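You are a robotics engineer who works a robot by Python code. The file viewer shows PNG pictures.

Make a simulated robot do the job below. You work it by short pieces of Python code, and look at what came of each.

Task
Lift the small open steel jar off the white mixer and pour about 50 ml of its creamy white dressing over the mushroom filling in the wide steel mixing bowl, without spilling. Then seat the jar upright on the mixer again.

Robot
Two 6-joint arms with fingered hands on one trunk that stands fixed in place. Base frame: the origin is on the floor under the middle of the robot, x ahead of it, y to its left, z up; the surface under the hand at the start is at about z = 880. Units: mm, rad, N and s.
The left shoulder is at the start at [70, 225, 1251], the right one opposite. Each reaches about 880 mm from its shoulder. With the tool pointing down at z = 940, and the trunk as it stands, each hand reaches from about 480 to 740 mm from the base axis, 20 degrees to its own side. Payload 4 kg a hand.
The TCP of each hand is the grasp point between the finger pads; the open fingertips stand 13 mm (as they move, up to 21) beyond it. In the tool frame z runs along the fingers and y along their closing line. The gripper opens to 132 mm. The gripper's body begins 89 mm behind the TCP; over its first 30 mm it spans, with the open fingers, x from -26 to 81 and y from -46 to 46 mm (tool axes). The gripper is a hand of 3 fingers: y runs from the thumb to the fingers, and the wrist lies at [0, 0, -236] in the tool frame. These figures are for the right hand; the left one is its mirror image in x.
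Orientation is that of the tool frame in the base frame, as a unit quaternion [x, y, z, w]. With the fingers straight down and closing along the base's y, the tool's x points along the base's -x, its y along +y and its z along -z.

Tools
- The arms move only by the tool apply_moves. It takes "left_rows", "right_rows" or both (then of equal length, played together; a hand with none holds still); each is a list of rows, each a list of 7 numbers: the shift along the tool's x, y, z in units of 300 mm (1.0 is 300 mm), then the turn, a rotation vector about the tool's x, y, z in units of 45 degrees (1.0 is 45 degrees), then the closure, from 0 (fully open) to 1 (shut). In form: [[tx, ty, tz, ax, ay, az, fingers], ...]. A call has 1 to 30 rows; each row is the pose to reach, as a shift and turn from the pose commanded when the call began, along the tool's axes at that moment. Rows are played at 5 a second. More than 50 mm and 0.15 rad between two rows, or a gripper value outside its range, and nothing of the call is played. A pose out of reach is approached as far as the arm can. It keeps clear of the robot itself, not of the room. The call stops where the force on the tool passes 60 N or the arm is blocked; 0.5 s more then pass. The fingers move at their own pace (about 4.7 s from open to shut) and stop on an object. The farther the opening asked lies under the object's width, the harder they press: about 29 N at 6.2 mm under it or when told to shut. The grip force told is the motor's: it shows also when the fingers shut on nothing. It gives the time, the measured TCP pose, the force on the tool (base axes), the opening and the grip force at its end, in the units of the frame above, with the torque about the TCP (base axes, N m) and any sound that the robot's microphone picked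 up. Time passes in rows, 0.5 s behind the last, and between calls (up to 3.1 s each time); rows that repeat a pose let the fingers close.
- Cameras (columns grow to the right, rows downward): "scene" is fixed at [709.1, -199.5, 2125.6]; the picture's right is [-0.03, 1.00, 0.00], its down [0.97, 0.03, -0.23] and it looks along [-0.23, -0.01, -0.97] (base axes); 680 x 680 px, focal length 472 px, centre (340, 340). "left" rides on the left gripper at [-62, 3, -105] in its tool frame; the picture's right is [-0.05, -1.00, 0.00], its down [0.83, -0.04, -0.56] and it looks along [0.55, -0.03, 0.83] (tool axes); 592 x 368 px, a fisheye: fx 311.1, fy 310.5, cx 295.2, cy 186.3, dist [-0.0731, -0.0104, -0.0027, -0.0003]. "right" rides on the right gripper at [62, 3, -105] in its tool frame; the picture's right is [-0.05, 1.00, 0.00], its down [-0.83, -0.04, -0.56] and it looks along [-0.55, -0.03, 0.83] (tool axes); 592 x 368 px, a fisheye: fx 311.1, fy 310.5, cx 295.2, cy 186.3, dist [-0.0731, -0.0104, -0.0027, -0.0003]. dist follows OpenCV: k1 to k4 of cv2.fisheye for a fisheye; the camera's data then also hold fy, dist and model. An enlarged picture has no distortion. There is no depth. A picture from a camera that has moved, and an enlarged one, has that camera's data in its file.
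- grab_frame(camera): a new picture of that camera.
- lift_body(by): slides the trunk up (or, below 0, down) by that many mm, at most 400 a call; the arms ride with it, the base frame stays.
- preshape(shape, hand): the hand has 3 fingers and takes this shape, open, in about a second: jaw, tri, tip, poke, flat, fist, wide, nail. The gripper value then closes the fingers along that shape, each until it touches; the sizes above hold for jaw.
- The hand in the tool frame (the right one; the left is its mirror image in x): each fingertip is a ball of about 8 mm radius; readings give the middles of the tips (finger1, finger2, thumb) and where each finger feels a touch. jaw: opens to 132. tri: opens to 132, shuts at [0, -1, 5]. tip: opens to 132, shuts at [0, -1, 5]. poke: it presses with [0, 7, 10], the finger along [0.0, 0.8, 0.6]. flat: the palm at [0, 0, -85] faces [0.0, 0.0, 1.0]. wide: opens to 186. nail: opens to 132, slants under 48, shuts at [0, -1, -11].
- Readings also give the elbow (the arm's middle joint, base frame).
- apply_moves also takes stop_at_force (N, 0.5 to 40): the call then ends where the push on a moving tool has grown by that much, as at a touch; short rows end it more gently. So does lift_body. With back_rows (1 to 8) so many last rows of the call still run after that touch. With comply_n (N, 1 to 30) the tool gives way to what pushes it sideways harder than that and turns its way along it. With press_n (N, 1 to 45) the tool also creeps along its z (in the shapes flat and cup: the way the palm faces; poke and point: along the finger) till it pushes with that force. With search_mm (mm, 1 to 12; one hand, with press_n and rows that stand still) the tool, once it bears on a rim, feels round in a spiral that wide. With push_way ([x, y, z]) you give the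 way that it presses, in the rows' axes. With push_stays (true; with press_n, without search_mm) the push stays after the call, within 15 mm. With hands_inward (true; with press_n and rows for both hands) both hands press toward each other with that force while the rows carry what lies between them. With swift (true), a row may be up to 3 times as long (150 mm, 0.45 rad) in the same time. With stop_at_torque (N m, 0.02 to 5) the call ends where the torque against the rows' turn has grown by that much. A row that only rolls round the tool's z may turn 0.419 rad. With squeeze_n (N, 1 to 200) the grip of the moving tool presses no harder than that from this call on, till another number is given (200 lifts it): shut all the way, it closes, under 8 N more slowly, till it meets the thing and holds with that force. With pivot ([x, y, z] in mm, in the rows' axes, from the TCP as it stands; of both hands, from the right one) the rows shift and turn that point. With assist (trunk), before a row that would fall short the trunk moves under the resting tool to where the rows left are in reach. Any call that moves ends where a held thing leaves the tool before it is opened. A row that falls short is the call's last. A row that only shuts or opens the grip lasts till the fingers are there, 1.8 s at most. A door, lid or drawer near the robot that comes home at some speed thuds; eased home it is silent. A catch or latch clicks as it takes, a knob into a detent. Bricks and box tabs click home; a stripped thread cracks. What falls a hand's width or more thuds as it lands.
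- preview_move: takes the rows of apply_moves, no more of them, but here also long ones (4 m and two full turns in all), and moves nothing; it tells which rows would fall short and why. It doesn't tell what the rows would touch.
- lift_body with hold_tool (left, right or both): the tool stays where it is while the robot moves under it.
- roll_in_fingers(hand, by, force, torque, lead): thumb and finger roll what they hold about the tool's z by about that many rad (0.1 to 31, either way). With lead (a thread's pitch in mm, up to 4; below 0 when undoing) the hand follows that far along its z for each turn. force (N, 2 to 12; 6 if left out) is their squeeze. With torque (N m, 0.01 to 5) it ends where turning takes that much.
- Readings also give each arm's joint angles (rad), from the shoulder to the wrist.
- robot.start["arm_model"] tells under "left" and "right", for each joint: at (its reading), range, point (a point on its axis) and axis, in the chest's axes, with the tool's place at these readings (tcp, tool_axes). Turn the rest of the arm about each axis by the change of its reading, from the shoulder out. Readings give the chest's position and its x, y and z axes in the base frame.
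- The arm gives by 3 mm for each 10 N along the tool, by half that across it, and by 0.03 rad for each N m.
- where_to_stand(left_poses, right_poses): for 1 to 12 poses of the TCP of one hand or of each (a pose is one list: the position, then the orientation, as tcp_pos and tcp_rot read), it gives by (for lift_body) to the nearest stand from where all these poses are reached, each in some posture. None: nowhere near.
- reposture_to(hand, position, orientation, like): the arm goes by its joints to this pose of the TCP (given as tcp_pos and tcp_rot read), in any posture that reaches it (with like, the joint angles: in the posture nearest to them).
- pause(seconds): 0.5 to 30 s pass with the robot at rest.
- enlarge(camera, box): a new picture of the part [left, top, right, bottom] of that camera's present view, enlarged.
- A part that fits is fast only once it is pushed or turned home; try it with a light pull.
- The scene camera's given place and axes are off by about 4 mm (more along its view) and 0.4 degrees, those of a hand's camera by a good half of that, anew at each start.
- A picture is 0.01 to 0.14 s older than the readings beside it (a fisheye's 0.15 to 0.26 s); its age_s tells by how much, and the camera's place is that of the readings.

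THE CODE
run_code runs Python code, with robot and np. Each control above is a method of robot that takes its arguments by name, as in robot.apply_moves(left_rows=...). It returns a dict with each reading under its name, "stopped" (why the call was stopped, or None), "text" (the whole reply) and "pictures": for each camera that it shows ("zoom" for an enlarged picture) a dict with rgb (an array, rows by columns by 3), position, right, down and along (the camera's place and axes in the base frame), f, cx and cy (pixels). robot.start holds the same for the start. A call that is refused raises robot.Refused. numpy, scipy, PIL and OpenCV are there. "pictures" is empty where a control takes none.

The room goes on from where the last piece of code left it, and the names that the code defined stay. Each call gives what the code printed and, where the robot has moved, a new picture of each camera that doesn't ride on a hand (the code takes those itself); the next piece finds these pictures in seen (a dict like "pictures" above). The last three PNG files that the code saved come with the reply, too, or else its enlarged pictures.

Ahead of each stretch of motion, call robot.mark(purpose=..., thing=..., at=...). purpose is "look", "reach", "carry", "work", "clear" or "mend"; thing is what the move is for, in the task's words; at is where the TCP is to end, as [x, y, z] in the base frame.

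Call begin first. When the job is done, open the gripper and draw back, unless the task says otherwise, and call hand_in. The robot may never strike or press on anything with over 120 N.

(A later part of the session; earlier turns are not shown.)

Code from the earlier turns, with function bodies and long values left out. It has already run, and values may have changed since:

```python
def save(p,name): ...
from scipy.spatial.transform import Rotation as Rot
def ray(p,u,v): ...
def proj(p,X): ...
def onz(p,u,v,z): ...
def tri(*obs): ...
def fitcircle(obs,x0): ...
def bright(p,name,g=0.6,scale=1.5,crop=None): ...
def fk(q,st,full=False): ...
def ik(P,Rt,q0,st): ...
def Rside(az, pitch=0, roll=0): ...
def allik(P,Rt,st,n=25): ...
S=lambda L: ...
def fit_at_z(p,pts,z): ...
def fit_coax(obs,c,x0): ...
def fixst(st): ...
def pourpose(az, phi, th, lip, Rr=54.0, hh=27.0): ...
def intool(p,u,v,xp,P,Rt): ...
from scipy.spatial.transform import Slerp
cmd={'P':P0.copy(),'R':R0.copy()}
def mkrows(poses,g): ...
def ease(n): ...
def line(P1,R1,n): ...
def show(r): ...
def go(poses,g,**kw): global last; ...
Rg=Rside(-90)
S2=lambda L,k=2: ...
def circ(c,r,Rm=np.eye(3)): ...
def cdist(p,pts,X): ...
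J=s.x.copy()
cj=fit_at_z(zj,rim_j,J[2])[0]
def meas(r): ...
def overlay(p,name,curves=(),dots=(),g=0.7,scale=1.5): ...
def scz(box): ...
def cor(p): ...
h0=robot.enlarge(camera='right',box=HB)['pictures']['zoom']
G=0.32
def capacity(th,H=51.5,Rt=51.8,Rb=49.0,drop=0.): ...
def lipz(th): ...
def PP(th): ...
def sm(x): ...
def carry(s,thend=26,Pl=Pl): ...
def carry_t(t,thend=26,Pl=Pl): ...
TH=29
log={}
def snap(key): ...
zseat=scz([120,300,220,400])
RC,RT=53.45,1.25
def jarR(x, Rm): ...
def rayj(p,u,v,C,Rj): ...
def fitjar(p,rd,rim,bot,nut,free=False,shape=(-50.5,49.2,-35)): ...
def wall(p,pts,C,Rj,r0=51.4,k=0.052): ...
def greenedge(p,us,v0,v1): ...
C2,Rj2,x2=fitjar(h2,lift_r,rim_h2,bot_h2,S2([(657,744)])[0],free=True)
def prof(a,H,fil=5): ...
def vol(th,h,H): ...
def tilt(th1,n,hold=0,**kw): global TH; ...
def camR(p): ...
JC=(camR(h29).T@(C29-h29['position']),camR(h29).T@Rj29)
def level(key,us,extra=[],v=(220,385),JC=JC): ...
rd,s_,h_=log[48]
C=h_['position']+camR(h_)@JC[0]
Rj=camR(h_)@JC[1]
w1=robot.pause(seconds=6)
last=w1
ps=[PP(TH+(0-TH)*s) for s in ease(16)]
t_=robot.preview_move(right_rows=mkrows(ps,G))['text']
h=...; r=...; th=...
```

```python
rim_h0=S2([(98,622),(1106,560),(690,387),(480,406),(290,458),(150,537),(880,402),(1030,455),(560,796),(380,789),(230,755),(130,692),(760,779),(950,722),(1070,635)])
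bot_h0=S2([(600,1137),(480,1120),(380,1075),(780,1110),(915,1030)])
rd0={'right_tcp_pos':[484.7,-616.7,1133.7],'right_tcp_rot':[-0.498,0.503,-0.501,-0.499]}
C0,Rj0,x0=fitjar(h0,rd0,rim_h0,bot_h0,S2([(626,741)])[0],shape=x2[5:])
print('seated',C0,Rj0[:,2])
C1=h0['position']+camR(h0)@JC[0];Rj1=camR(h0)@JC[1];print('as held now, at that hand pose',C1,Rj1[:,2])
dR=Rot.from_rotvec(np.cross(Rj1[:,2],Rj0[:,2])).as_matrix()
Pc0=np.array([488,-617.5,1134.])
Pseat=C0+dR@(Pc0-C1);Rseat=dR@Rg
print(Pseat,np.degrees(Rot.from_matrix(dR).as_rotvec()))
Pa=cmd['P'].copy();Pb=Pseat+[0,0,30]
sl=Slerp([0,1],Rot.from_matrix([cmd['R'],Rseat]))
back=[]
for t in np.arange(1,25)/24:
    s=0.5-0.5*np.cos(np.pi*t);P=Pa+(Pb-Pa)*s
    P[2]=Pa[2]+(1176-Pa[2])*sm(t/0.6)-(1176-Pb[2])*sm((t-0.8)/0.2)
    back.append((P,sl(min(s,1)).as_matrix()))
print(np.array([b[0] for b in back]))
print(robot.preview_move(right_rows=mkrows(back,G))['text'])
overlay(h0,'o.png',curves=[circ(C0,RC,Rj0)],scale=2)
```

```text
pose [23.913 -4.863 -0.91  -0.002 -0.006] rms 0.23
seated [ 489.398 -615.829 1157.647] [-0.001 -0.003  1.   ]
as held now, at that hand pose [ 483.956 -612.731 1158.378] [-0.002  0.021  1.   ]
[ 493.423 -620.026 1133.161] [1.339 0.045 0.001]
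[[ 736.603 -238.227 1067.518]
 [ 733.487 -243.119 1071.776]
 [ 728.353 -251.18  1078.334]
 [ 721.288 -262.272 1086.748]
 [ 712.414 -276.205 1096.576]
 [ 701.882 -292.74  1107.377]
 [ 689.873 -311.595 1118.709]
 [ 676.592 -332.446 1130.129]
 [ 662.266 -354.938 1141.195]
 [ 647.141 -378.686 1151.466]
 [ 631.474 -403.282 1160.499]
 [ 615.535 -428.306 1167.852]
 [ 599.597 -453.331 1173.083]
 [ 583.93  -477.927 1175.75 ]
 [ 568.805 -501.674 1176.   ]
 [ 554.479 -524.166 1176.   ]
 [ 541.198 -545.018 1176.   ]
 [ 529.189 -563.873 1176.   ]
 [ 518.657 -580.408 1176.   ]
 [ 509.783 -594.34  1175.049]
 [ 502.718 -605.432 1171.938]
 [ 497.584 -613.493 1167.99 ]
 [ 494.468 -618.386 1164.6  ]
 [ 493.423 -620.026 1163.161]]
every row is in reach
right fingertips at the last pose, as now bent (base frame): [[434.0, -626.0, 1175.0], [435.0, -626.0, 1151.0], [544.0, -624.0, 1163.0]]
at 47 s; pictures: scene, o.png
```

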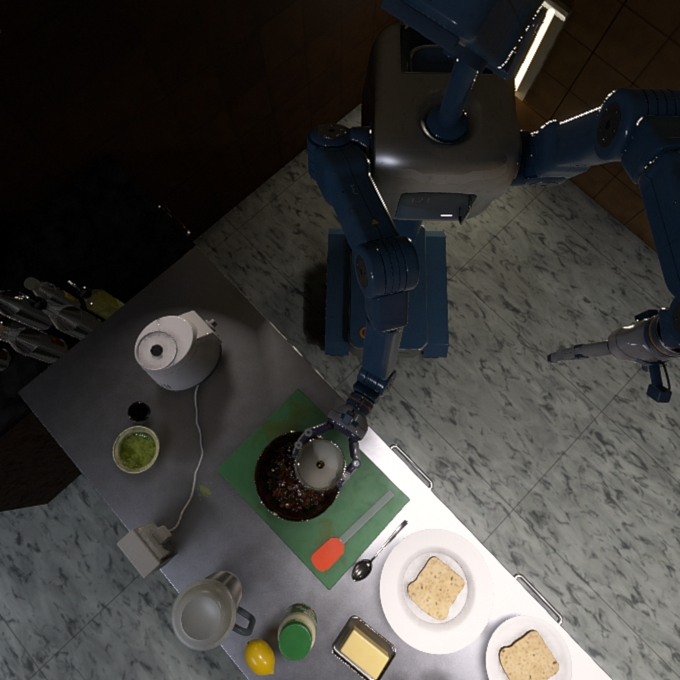

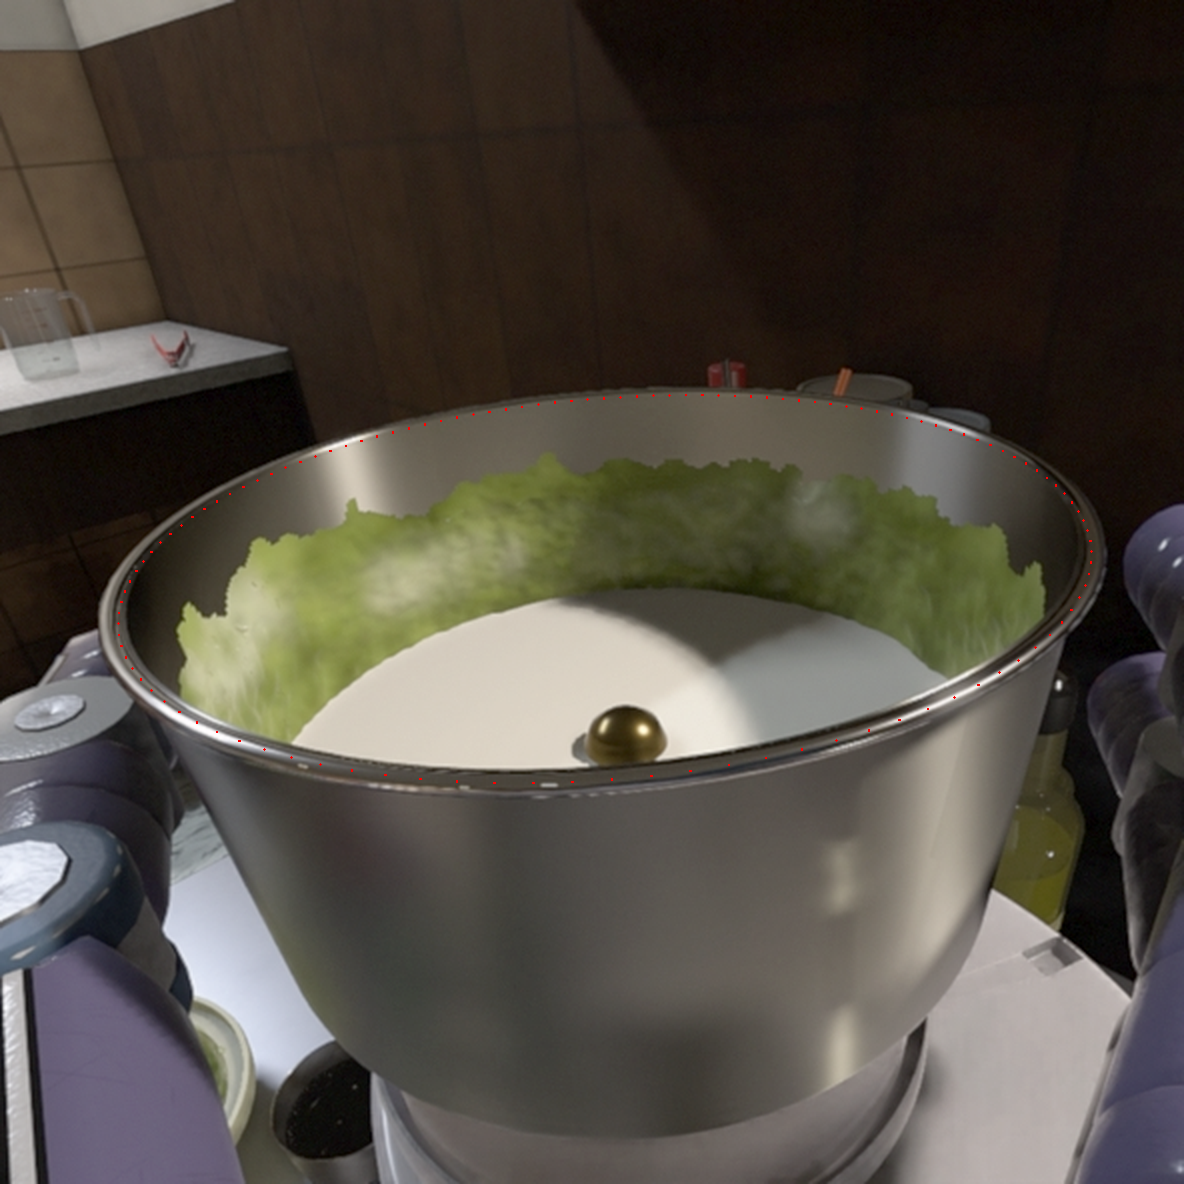

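```python
robot.mark(purpose='carry',thing='small open steel jar back onto the white mixer',at=[float(x) for x in Pseat])
r=go(back,G);show(r)
zb=robot.enlarge(camera='scene',box=[106,300,194,388])['pictures']['zoom']
h3=robot.enlarge(camera='right',box=[130,70,460,368])['pictures']['zoom']
C=h3['position']+camR(h3)@JC[0];Rj=camR(h3)@JC[1];print(C,C-C0,Rj[:,2])
dz=C[2]-C0[2]
overlay(zb,'zb.png',curves=[circ([cj[0],cj[1],J[2]+dz],cj[2])])
bright(h3,'h3.png',g=0.7,scale=2)
zbowl=scz([230,410,370,550]);bright(zbowl,'zbowl.png',g=0.7)
```

```text
stopped None
t 52.5
right_tcp_pos [491.0, -619.1, 1162.3]
right_tcp_rot [-0.506, 0.506, -0.496, -0.492]
right_contact_force [1.1, 0.6, -2.9]
right_torque [-0.02, -0.01, -0.04]
right_opening 93.4
right_grip_force 17.0
right_shape jaw
right_fingertips [[12.3, 56.5, 5.3], [-11.8, 55.2, 5.1], [0.1, -52.6, 4.2]]
right_touch [[11.8, 50.9, 4.1], [-10.6, 50.5, 4.1], [-0.3, -48.4, -5.5]]
right_joint angles [2.405, 0.635, 0.0, 1.848, -2.176, -1.712, -2.155]
right_elbow [269.0, -416.5, 1426.6]
right joints allow a turn about the tool's z of [5.061, -0.698]
chest position [24.5, -1.2, 1251.5]
[ 489.768 -615.046 1186.926] [ 0.37   0.782 29.278] [ 0.001 -0.002  1.   ]
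at 53 s; pictures: scene, zb.png, h3.png, zbowl.png
```

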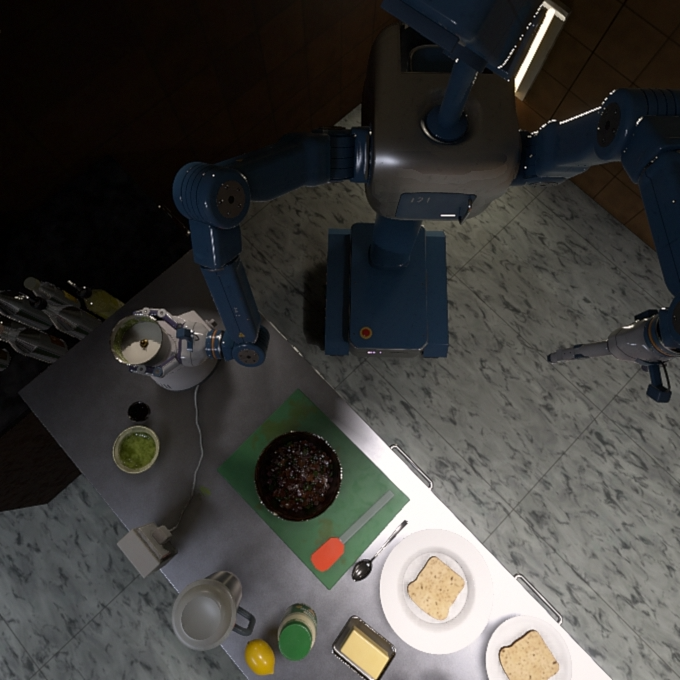

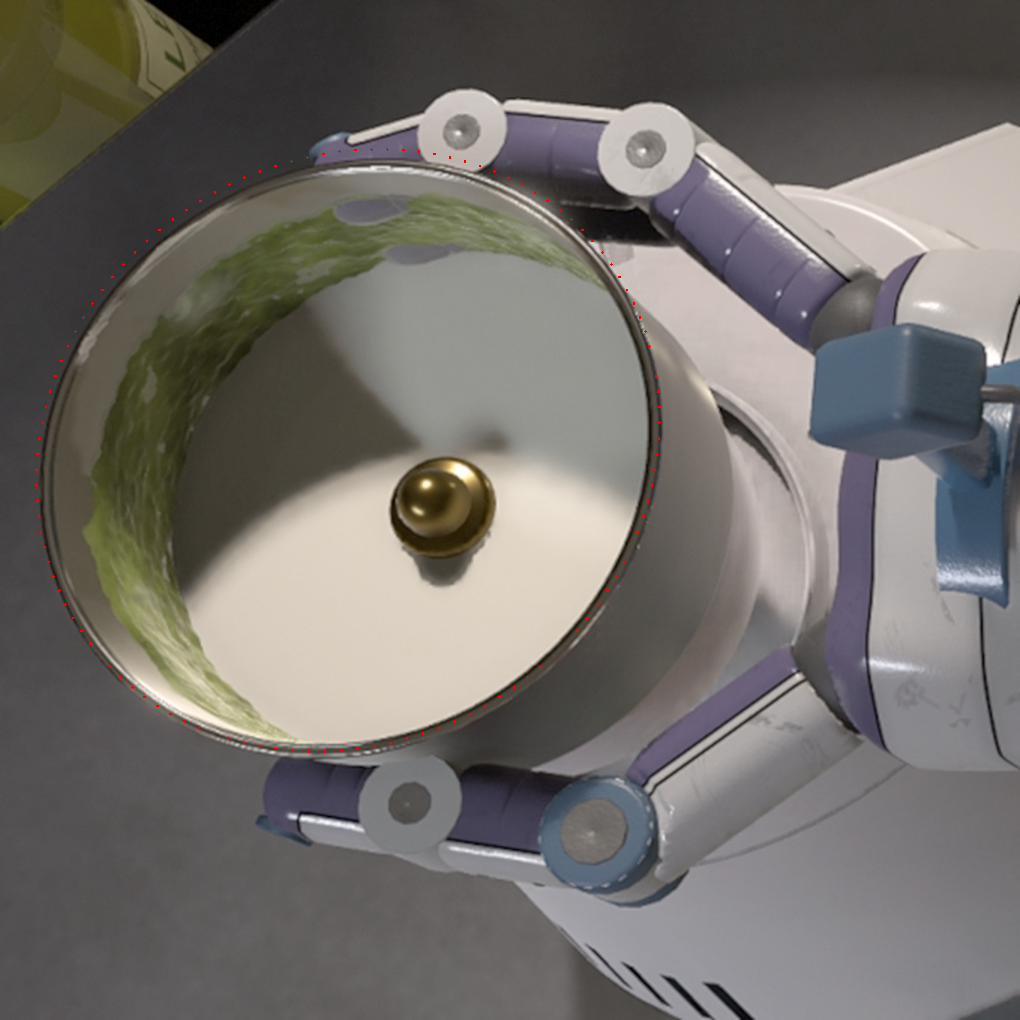

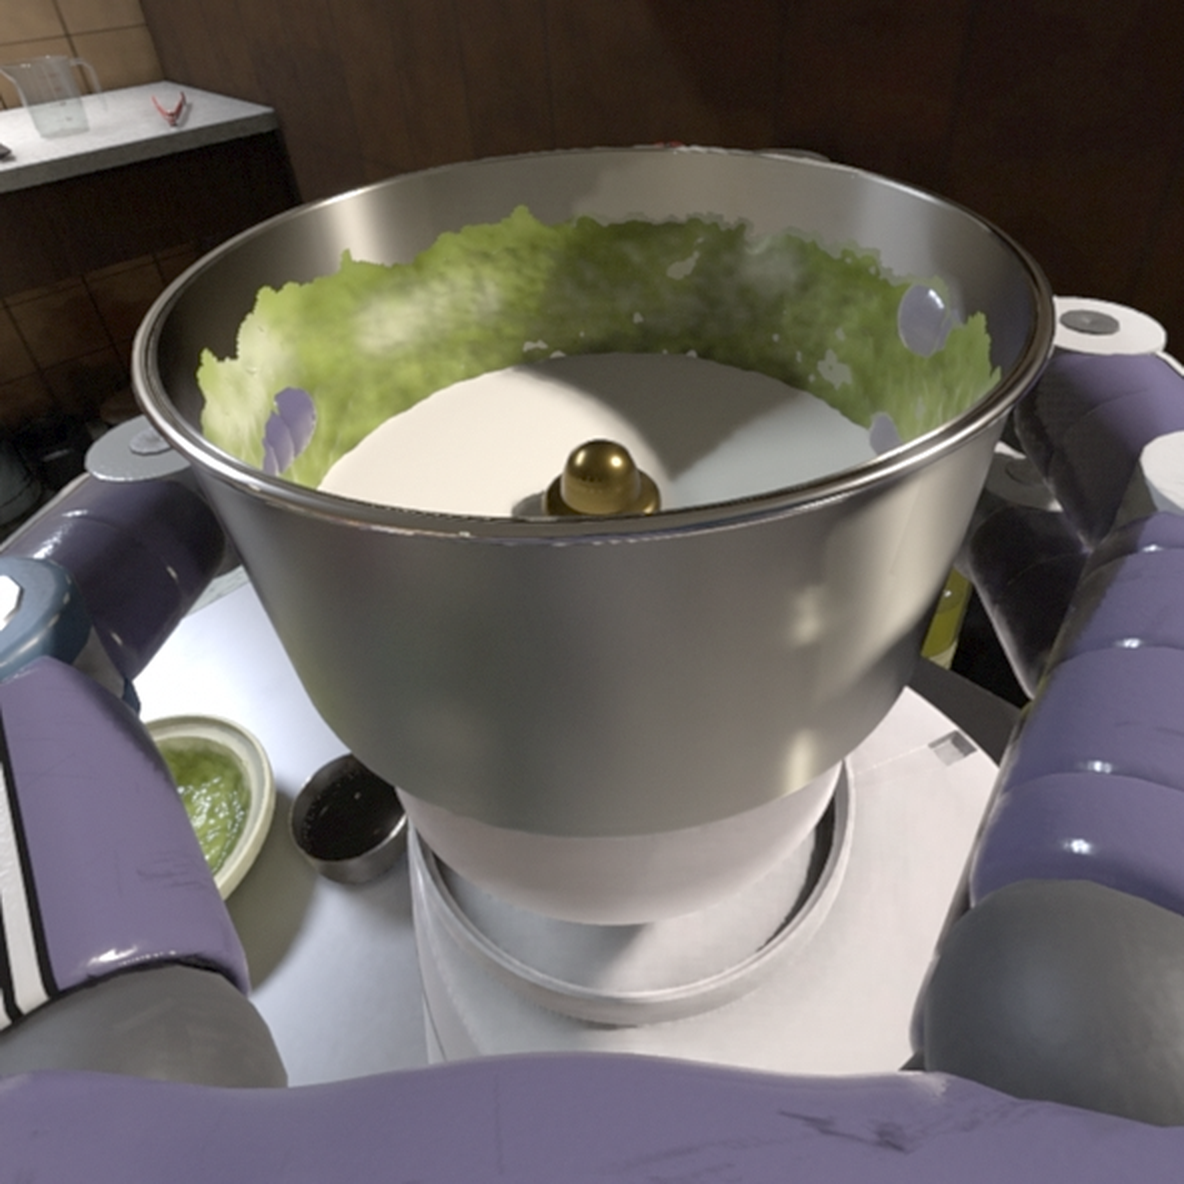

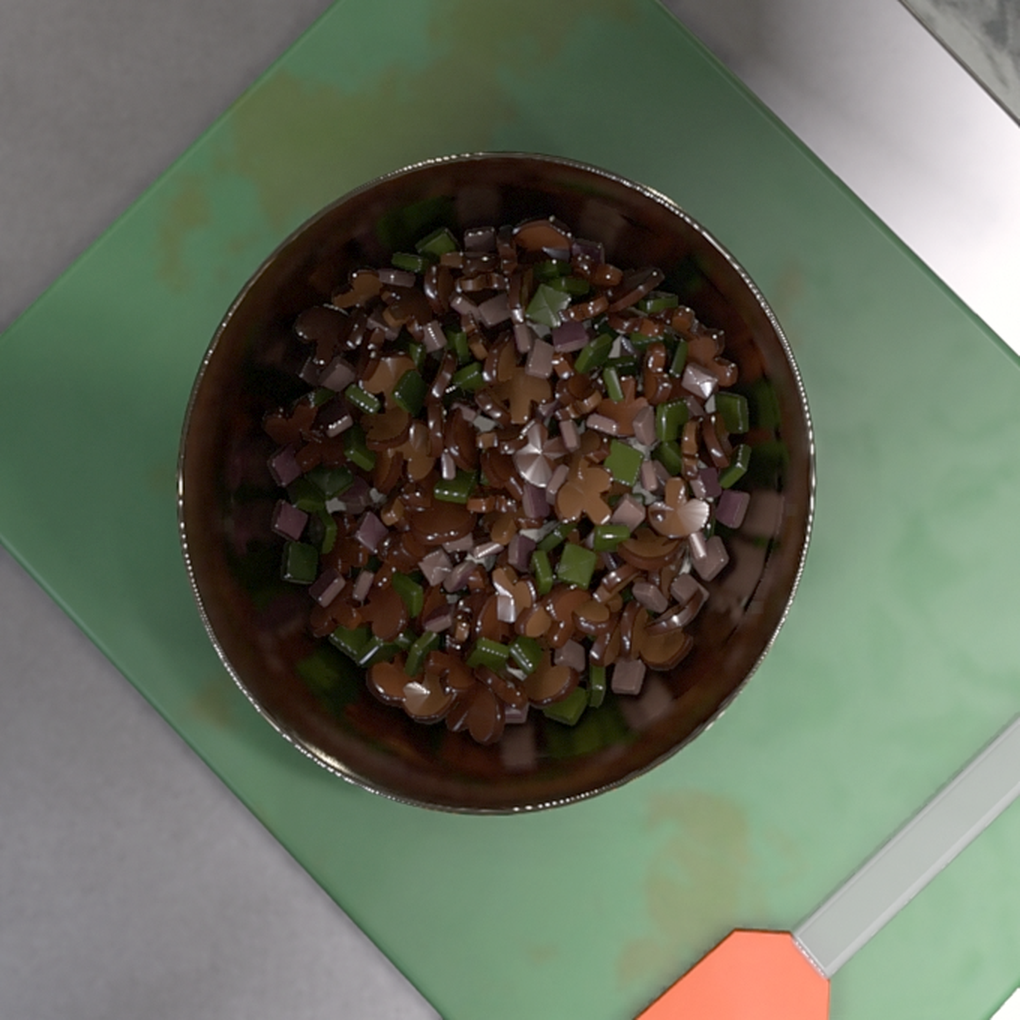

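```python
Ps=Pseat+[-1.1,-0.3,0]
robot.mark(purpose='carry',thing='small open steel jar back onto the white mixer',at=[float(x) for x in Ps])
ps=[(Ps+[0,0,d],Rseat) for d in (27,22,17,13,10,7.5,5,3,1.2,-0.3,-1.5,-2.5)]
r=go(ps,G,stop_at_force=6);show(r)
zb=robot.enlarge(camera='scene',box=[112,300,200,388])['pictures']['zoom']
h3=robot.enlarge(camera='right',box=[130,70,460,368])['pictures']['zoom']
C=h3['position']+camR(h3)@JC[0];Rj=camR(h3)@JC[1];print(C,C-C0,Rj[:,2])
overlay(zb,'zb.png',curves=[circ([cj[0],cj[1],J[2]],cj[2])])
bright(h3,'h3.png',g=0.7,scale=2)
```

```text
stopped stopped in row 9 (right hand): the force on the tool changed by as much as was asked; the commanded pose now lies on the row's line, as far along as the tool got
t 54.9
right_tcp_pos [490.7, -617.1, 1139.0]
right_tcp_rot [-0.503, 0.508, -0.499, -0.49]
right_contact_force [-1.2, -0.7, 0.7]
right_torque [-0.04, -0.04, 0.02]
right_opening 93.5
right_grip_force 17.9
right_shape jaw
right_fingertips [[12.3, 56.5, 5.3], [-11.8, 55.2, 5.1], [0.1, -52.6, 4.2]]
right_touch [[12.4, 52.0, 2.8], [-11.3, 49.5, 3.3], [0.0, -48.0, -5.2]]
right_joint angles [2.332, 0.62, 0.0, 1.827, -2.168, -1.696, -2.087]
right_elbow [284.2, -412.4, 1410.5]
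right joints allow a turn about the tool's z of [5.061, -0.873]
chest position [23.5, 0.2, 1250.9]
[ 488.941 -615.518 1163.96 ] [-0.457  0.311  6.313] [-0.01  0.    1.  ]
at 55 s; pictures: scene, zb.png, h3.png
```

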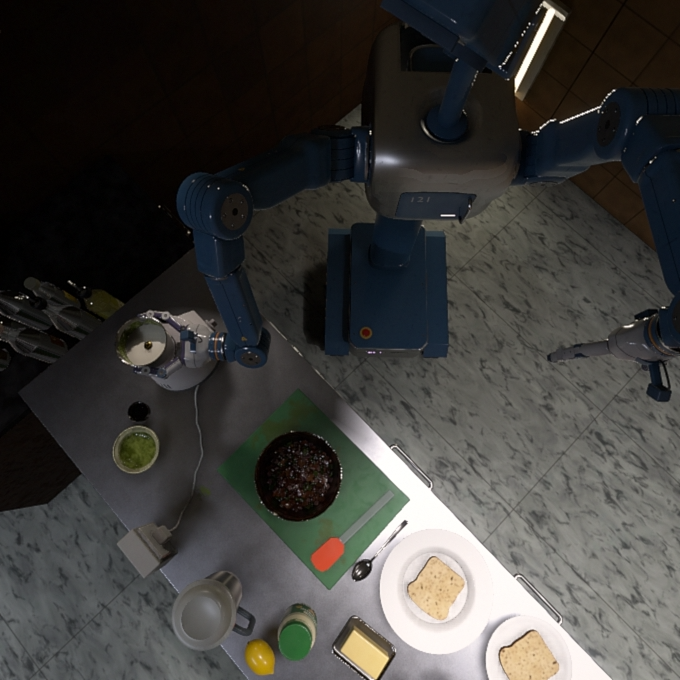

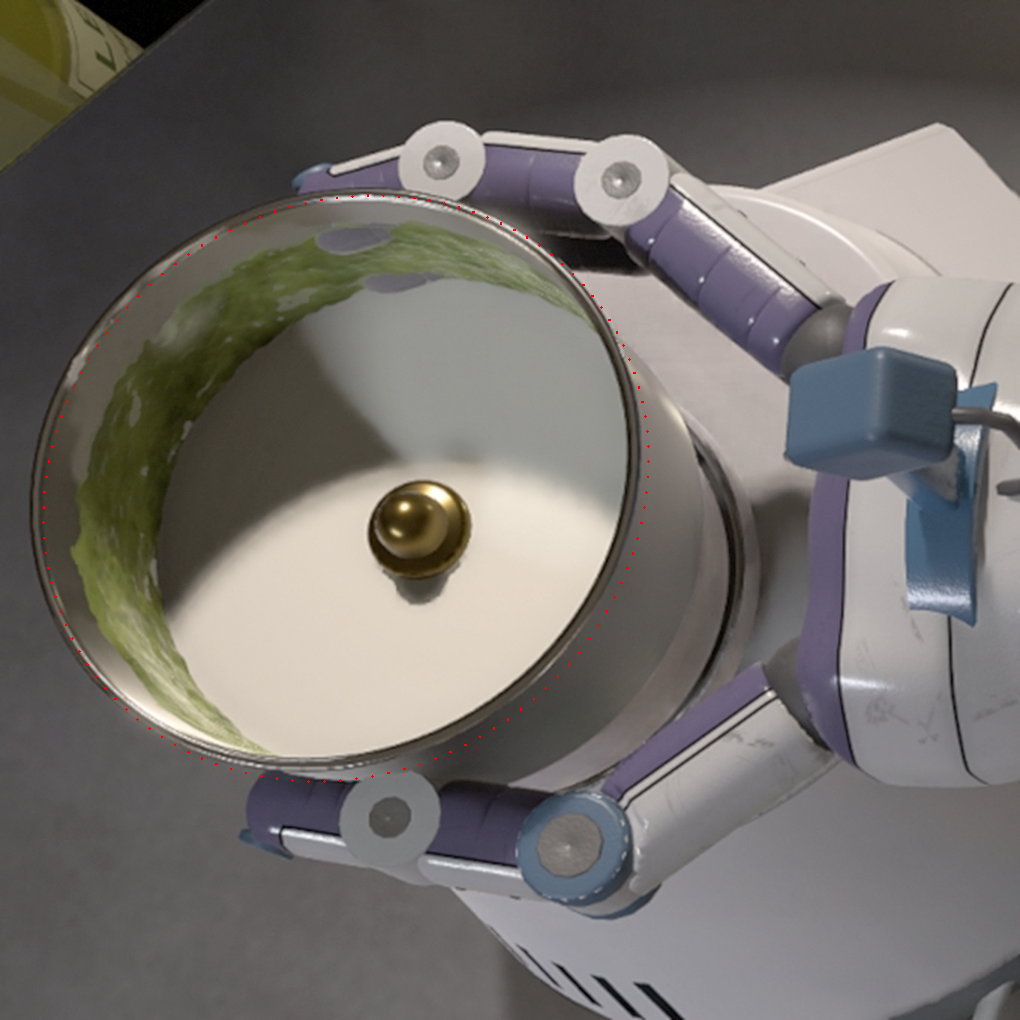

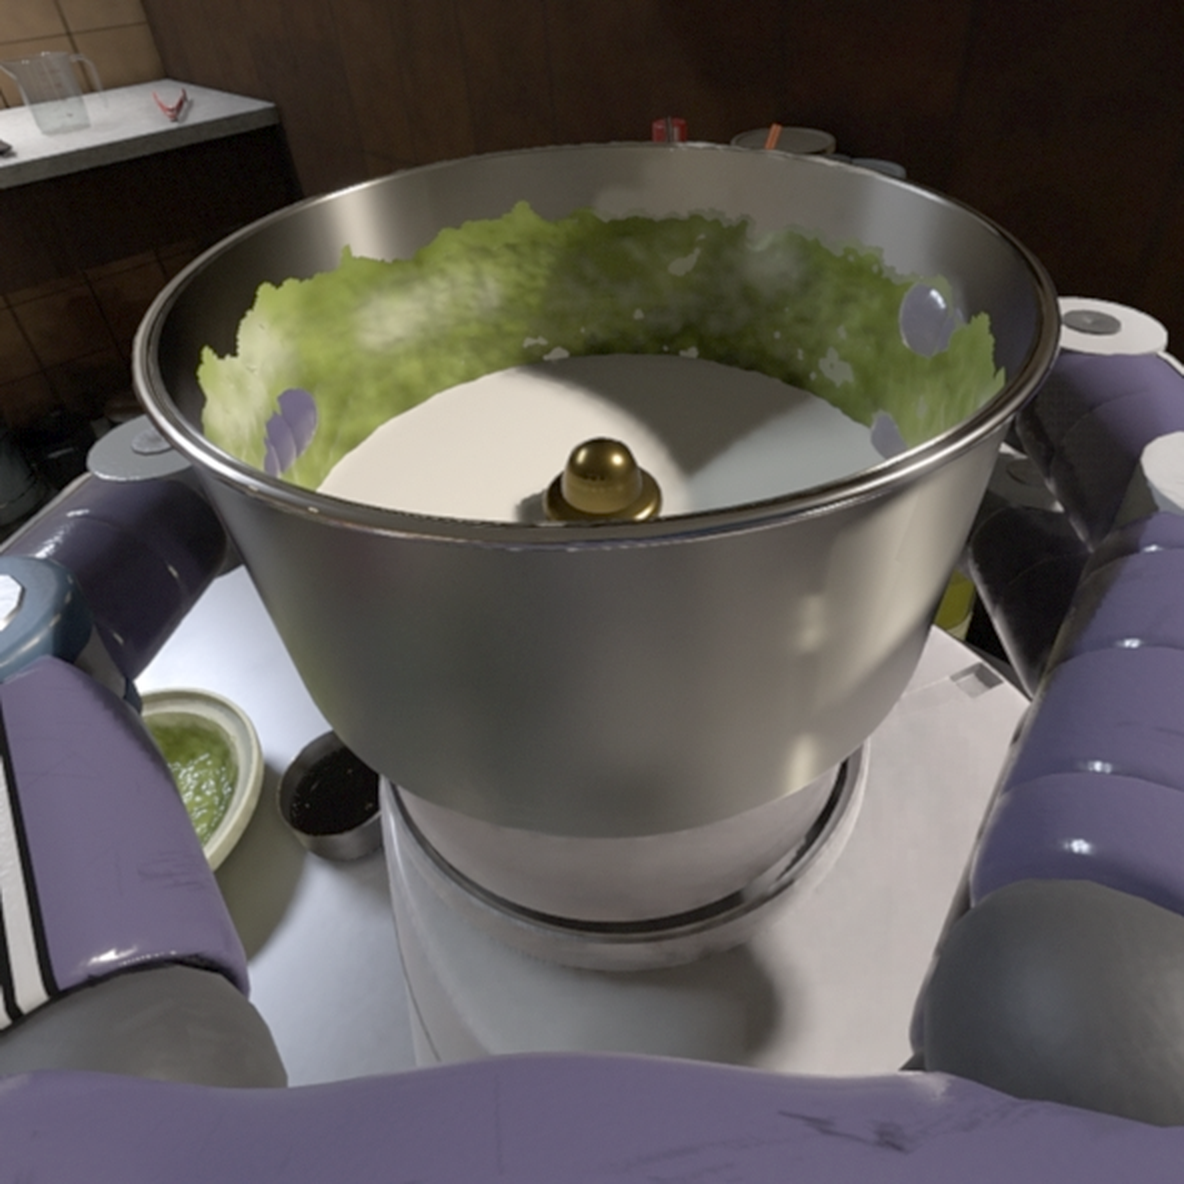

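```python
h4=robot.enlarge(camera='right',box=[205,200,415,368])['pictures']['zoom']
bright(h4,'h4.png',g=0.8,scale=2);print(h4['f'],h4['position'])
print(last['text'])
```

```text
695.7 [ 485.6 -515.9 1203.8]
t: 54.9
left_tcp_pos: [547.5, 225.2, 1378.1]
left_tcp_rot: [0.0, 1.0, 0.0, -0.001]
left_contact_force: [0.1, -0.3, -0.5]
left_torque: [-0.04, 0.02, 0.01]
left_opening: 132.0
left_grip_force: 0.1
left_shape: jaw
left_fingertips: [[-12.4, 73.7, 5.0], [11.6, 73.9, 5.2], [0.4, -75.2, 4.5]]
left_joint angles: [2.789, 0.0, 0.0, 1.054, 0.0, -1.719, 1.571]
left_elbow: [212.5, 225.5, 1545.8]
right_tcp_pos: [490.7, -617.1, 1139.0]
right_tcp_rot: [-0.503, 0.508, -0.499, -0.49]
right_contact_force: [-1.2, -0.7, 0.7]
right_torque: [-0.04, -0.04, 0.02]
right_opening: 93.5
right_grip_force: 17.9
right_shape: jaw
right_fingertips: [[12.3, 56.5, 5.3], [-11.8, 55.2, 5.1], [0.1, -52.6, 4.2]]
right_touch: [[12.4, 52.0, 2.8], [-11.3, 49.5, 3.3], [0.0, -48.0, -5.2]]
right_joint angles: [2.332, 0.62, 0.0, 1.827, -2.168, -1.696, -2.087]
right_elbow: [284.2, -412.4, 1410.5]
right joints allow a turn about the tool's z of: [5.061, -0.873]
trunk travel left (down, up): [-785.0, 55.0]
chest position: [23.5, 0.2, 1250.9]
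chest axes: [[0.9998, 0.0, -0.0187], [0.0, 1.0, 0.0001], [0.0187, -0.0001, 0.9998]]
stopped in row 9 (right hand): the force on the tool changed by as much as was asked; the commanded pose now lies on the row's line, as far along as the tool got
at 55 s; pictures: h4.png
```

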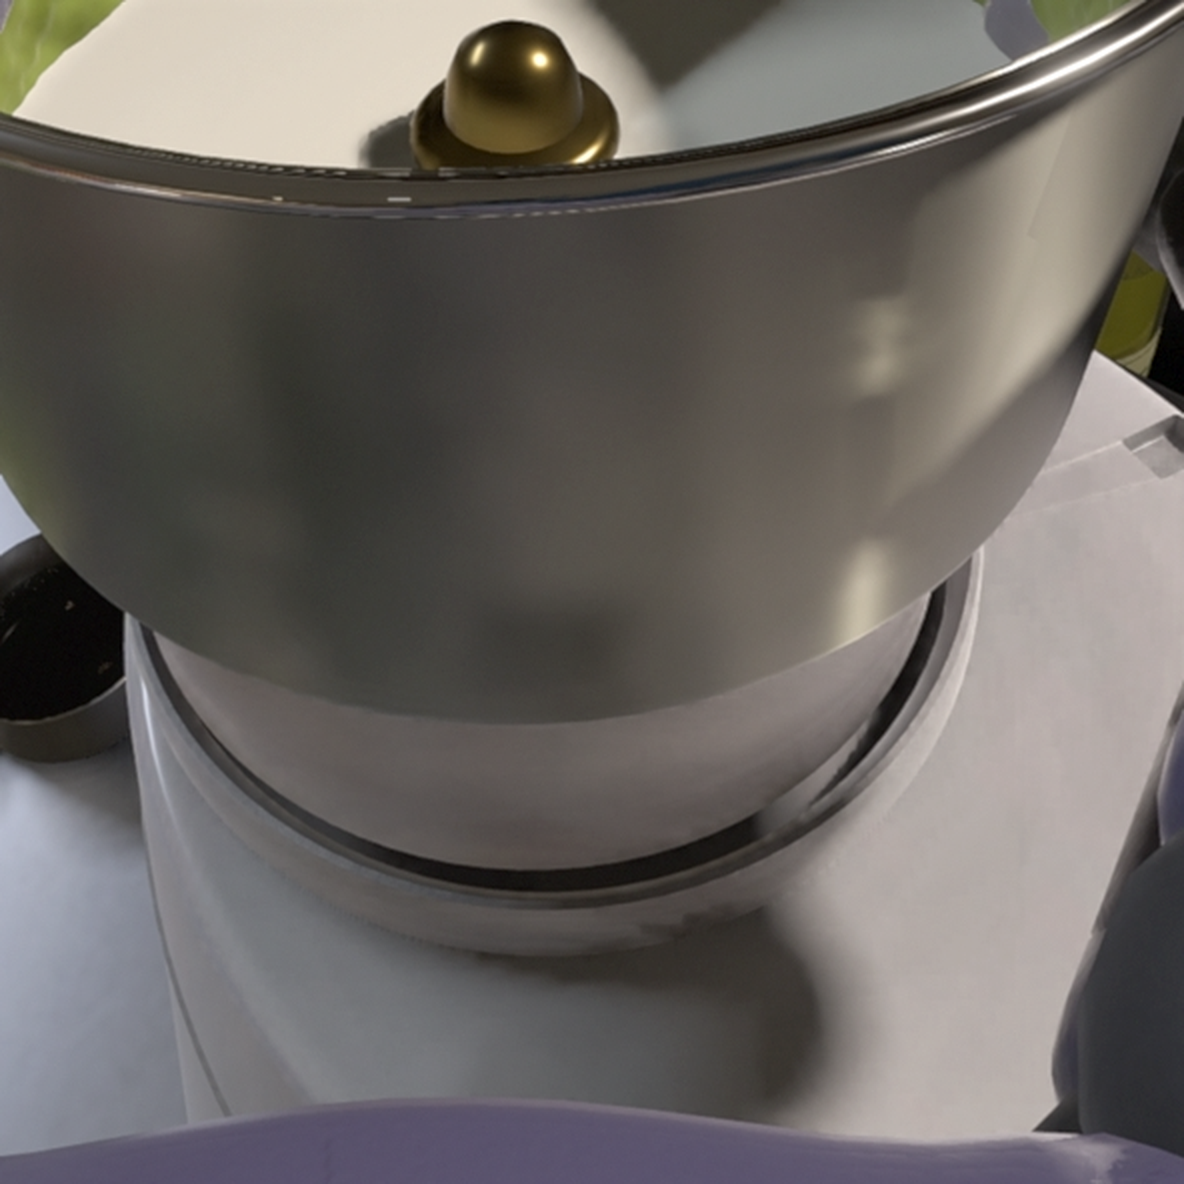

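```python
foot=S2([(160,645),(200,722),(270,787),(400,850),(530,870),(640,860),(750,817),(830,755),(880,700),(925,615)])
ringin=S2([(143,635),(178,715),(255,797),(400,870),(530,892),(650,880),(770,836),(860,775),(930,695),(970,590)])
print(fit_at_z(h4,foot,1079),fit_at_z(h4,ringin,1079))
```

```text
(array([ 490.298, -614.431,   42.573]), array([-0.1,  0.2, -0.1, -0.2, -0. ,  0.2,  0.1, -0.2, -0.1,  0.1])) (array([ 489.097, -615.612,   45.464]), array([-0.2,  0.2,  0.1, -0.1,  0. , -0. , -0.1, -0. ,  0.2, -0. ]))
at 55 s; pictures: none, as the robot has not moved
```

```python
rim_h3=S2([(132,365),(1062,320),(640,142),(450,160),(290,204),(170,285),(820,155),(970,205),(550,551),(370,539),(240,499),(160,432),(740,537),(910,483),(1025,402)])
bot_h3=S2([(600,836),(470,818),(385,777),(740,812),(865,742)])
C3,Rj3,x3=fitjar(h3,last,rim_h3,bot_h3,S2([(602,474)])[0],shape=x2[5:])
print(C3-C0,Rj3[:,2],Rj0[:,2],'foot',C3-85*Rj3[:,2],C0-85*Rj0[:,2])
for zz in (1076,1078,1080,1082): print(zz,fit_at_z(h4,foot,zz)[0],fit_at_z(h4,ringin,zz)[0])
a0=wall(h0,S2([(549,453),(352,499)]),C0,Rj0);a3=wall(h3,S2([(523,201),(347,246)]),C3,Rj3)
print([np.degrees(np.arctan2(*(a@R_.T)[:,[1,0]].T)) for a,R_ in((a0,Rj0),(a3,Rj3))])
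ro=S([(380,312),(163,530),(577,490),(350,713),(230,385),(520,365),(500,645),(220,665)])
for zz in (1076,1079,1082): print('scene ring outer',zz,fit_at_z(zseat,ro,zz)[0])
print('scene jar',cj[:2]+[-4,9])
```

```text
pose [25.248  1.23  -2.662  0.033 -0.   ] rms 0.22
[-0.291  0.829  6.634] [-0.014  0.011  1.   ] [-0.001 -0.003  1.   ] foot [ 490.267 -615.952 1079.294] [ 489.48  -615.609 1072.647]
1076 [ 490.411 -616.8     43.596] [ 489.182 -618.009   46.557]
1078 [ 490.336 -615.221   42.914] [ 489.125 -616.411   45.828]
1080 [ 490.26  -613.642   42.231] [ 489.069 -614.813   45.099]
1082 [ 490.185 -612.063   41.549] [ 489.013 -613.215   44.371]
[array([-75.693, -36.141]), array([-74.931, -35.63 ])]
scene ring outer 1076 [ 486.554 -614.912   45.466]
scene ring outer 1079 [ 487.179 -613.699   45.336]
scene ring outer 1082 [ 487.803 -612.486   45.206]
scene jar [ 486.941 -613.533]
at 55 s; pictures: none, as the robot has not moved
```

```python
cmd['P']=Ps+[0,0,5.7];cmd['R']=Rseat.copy()
Ps2=Ps+[-1.5,0.9,0]
robot.mark(purpose='carry',thing='seat the small steel jar on the white mixer',at=[float(x) for x in Ps2])
ps=[(Ps2+[0,0,d],Rseat) for d in (6.8,6.3,5,3.5,2,0.5,-0.8,-2)]
r=go(ps,G,stop_at_force=6);show(r)
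zb=robot.enlarge(camera='scene',box=[112,300,200,388])['pictures']['zoom']
h4=robot.enlarge(camera='right',box=[205,200,415,368])['pictures']['zoom']
C=h4['position']+camR(h4)@JC[0];Rj=camR(h4)@JC[1];print(C,C-C0,Rj[:,2])
overlay(zb,'zb.png',curves=[circ([cj[0],cj[1],J[2]],cj[2])])
bright(h4,'h4.png',g=0.8,scale=2)
```

```text
stopped stopped in row 8 (right hand): the force on the tool changed by as much as was asked; the commanded pose now lies on the row's line, as far along as the tool got
t 57.3
right_tcp_pos [488.8, -617.9, 1132.9]
right_tcp_rot [-0.505, 0.506, -0.495, -0.494]
right_contact_force [1.6, -0.2, 0.8]
right_torque [-0.02, 0.14, 0.02]
right_opening 93.4
right_grip_force 17.7
right_shape jaw
right_fingertips [[12.4, 55.9, 5.1], [-11.8, 55.2, 5.1], [0.0, -54.1, 4.2]]
right_touch [[12.1, 50.7, 3.9], [-10.1, 50.2, 3.7], [-0.3, -48.6, -4.9]]
right_joint angles [2.314, 0.614, 0.0, 1.822, -2.159, -1.695, -2.084]
right_elbow [283.7, -411.1, 1406.9]
right joints allow a turn about the tool's z of [5.061, -0.873]
chest position [24.2, -0.6, 1250.7]
[ 488.487 -615.216 1157.889] [-0.911  0.612  0.242] [ 0.002 -0.     1.   ]
at 57 s; pictures: scene, zb.png, h4.png
```

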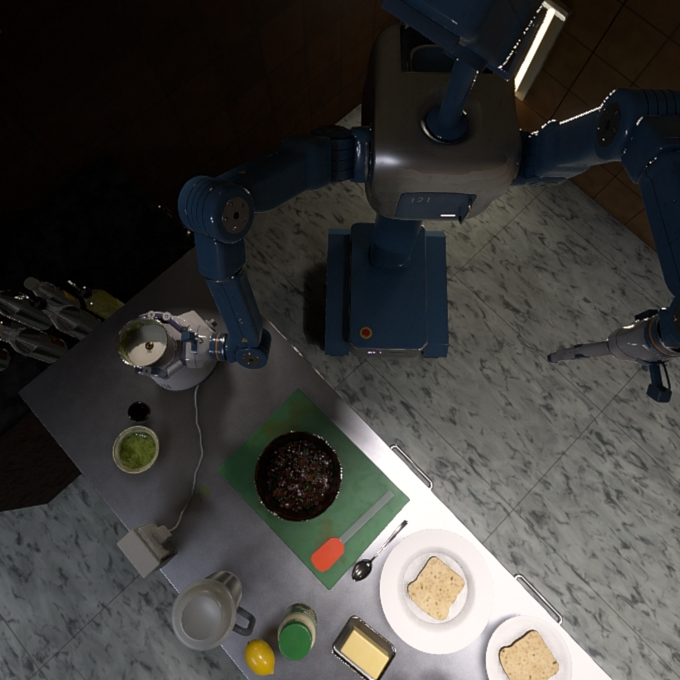

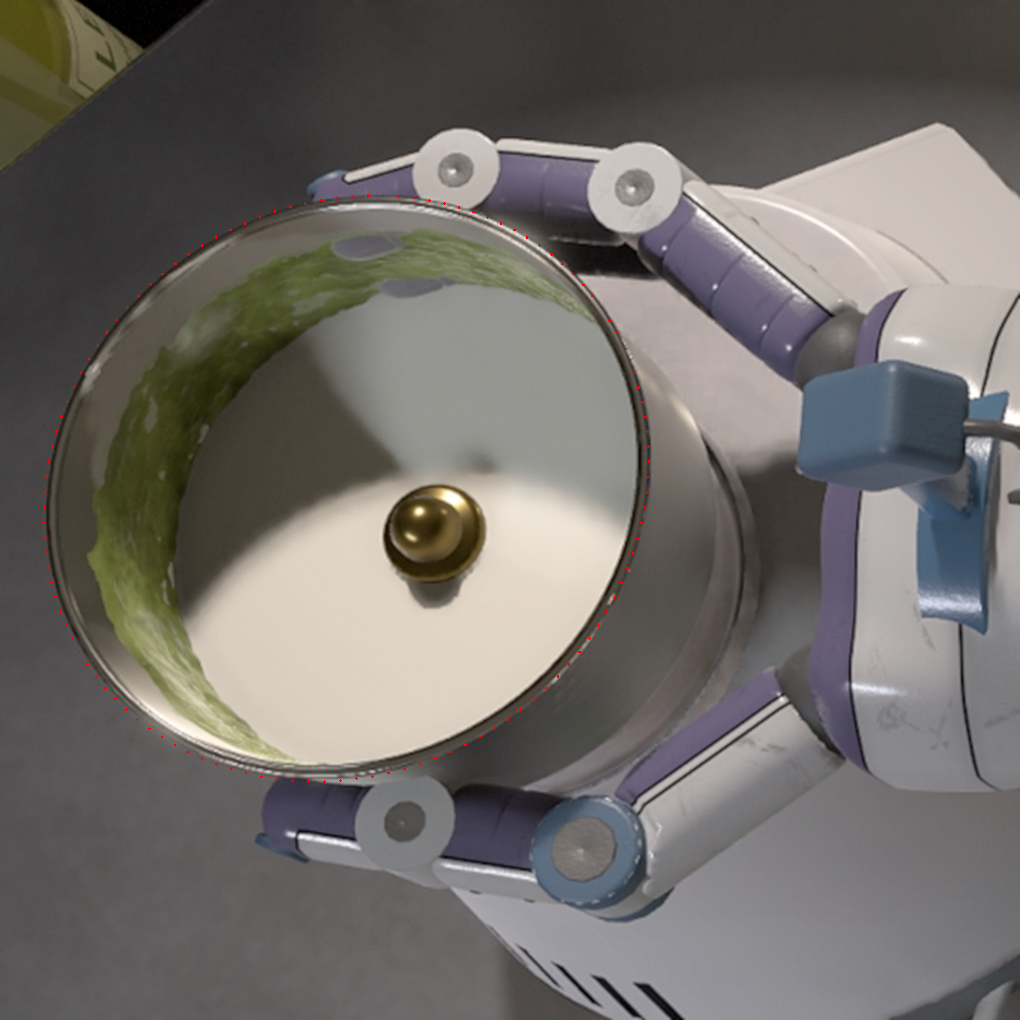

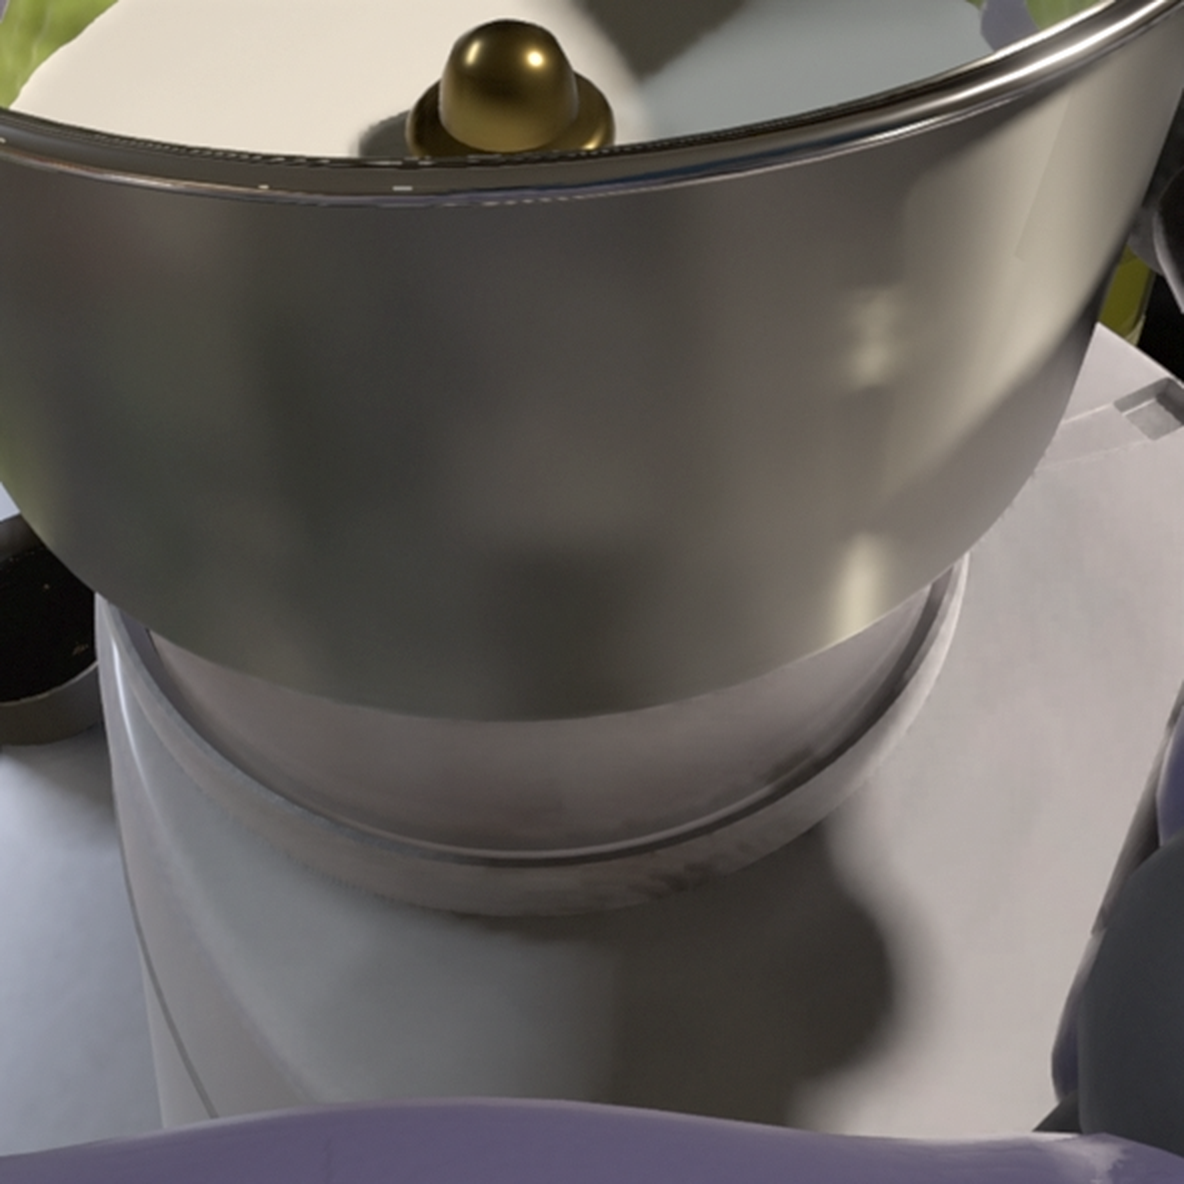

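```python
cmd['P']=Ps2+[0,0,-0.4];cmd['R']=Rseat.copy()
Pend=np.array([490,-440,1160.])
robot.mark(purpose='clear',thing='small open steel jar',at=[float(x) for x in Pend])
r=go([(cmd['P'].copy(),Rseat)],0);print(r['right_opening'],r['right_contact_force'],r.get('right_touch'),r['stopped'])
if r['right_opening']>125:
    Pa=cmd['P'].copy();ps=[]
    for s in ease(12):
        P=Pa+(Pend-Pa)*s;P[2]=Pa[2]+(Pend[2]-Pa[2])*s*s;ps.append((P,Rseat))
    r=go(ps,0);show(r)
zb=robot.enlarge(camera='scene',box=[100,280,240,420])['pictures']['zoom']
overlay(zb,'zb.png',curves=[circ([cj[0],cj[1],J[2]],cj[2])])
rf=robot.enlarge(camera='right',box=[180,20,440,280])['pictures']['zoom']; bright(rf,'rf.png',g=0.8,scale=1.7)
zall=robot.enlarge(camera='scene',box=[100,290,440,630])['pictures']['zoom'];bright(zall,'zall.png',g=0.8)
```

```text
131.8 [0.2, -0.7, -0.4] None None
stopped None
t 62.8
right_tcp_pos [487.1, -441.3, 1159.6]
right_tcp_rot [-0.505, 0.507, -0.494, -0.494]
right_contact_force [0.1, 0.3, 0.8]
right_torque [0.06, 0.01, -0.01]
right_opening 131.8
right_grip_force 0.0
right_shape jaw
right_fingertips [[11.9, 73.5, 4.4], [-11.9, 74.7, 6.5], [-0.1, -74.6, 3.8]]
right_joint angles [2.351, -0.093, 0.0, 1.97, -1.477, -1.515, -1.932]
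right_elbow [322.3, -195.6, 1454.5]
right joints allow a turn about the tool's z of [4.887, -0.873]
chest position [23.9, -0.6, 1250.8]
at 63 s; pictures: scene, zb.png, rf.png, zall.png
```

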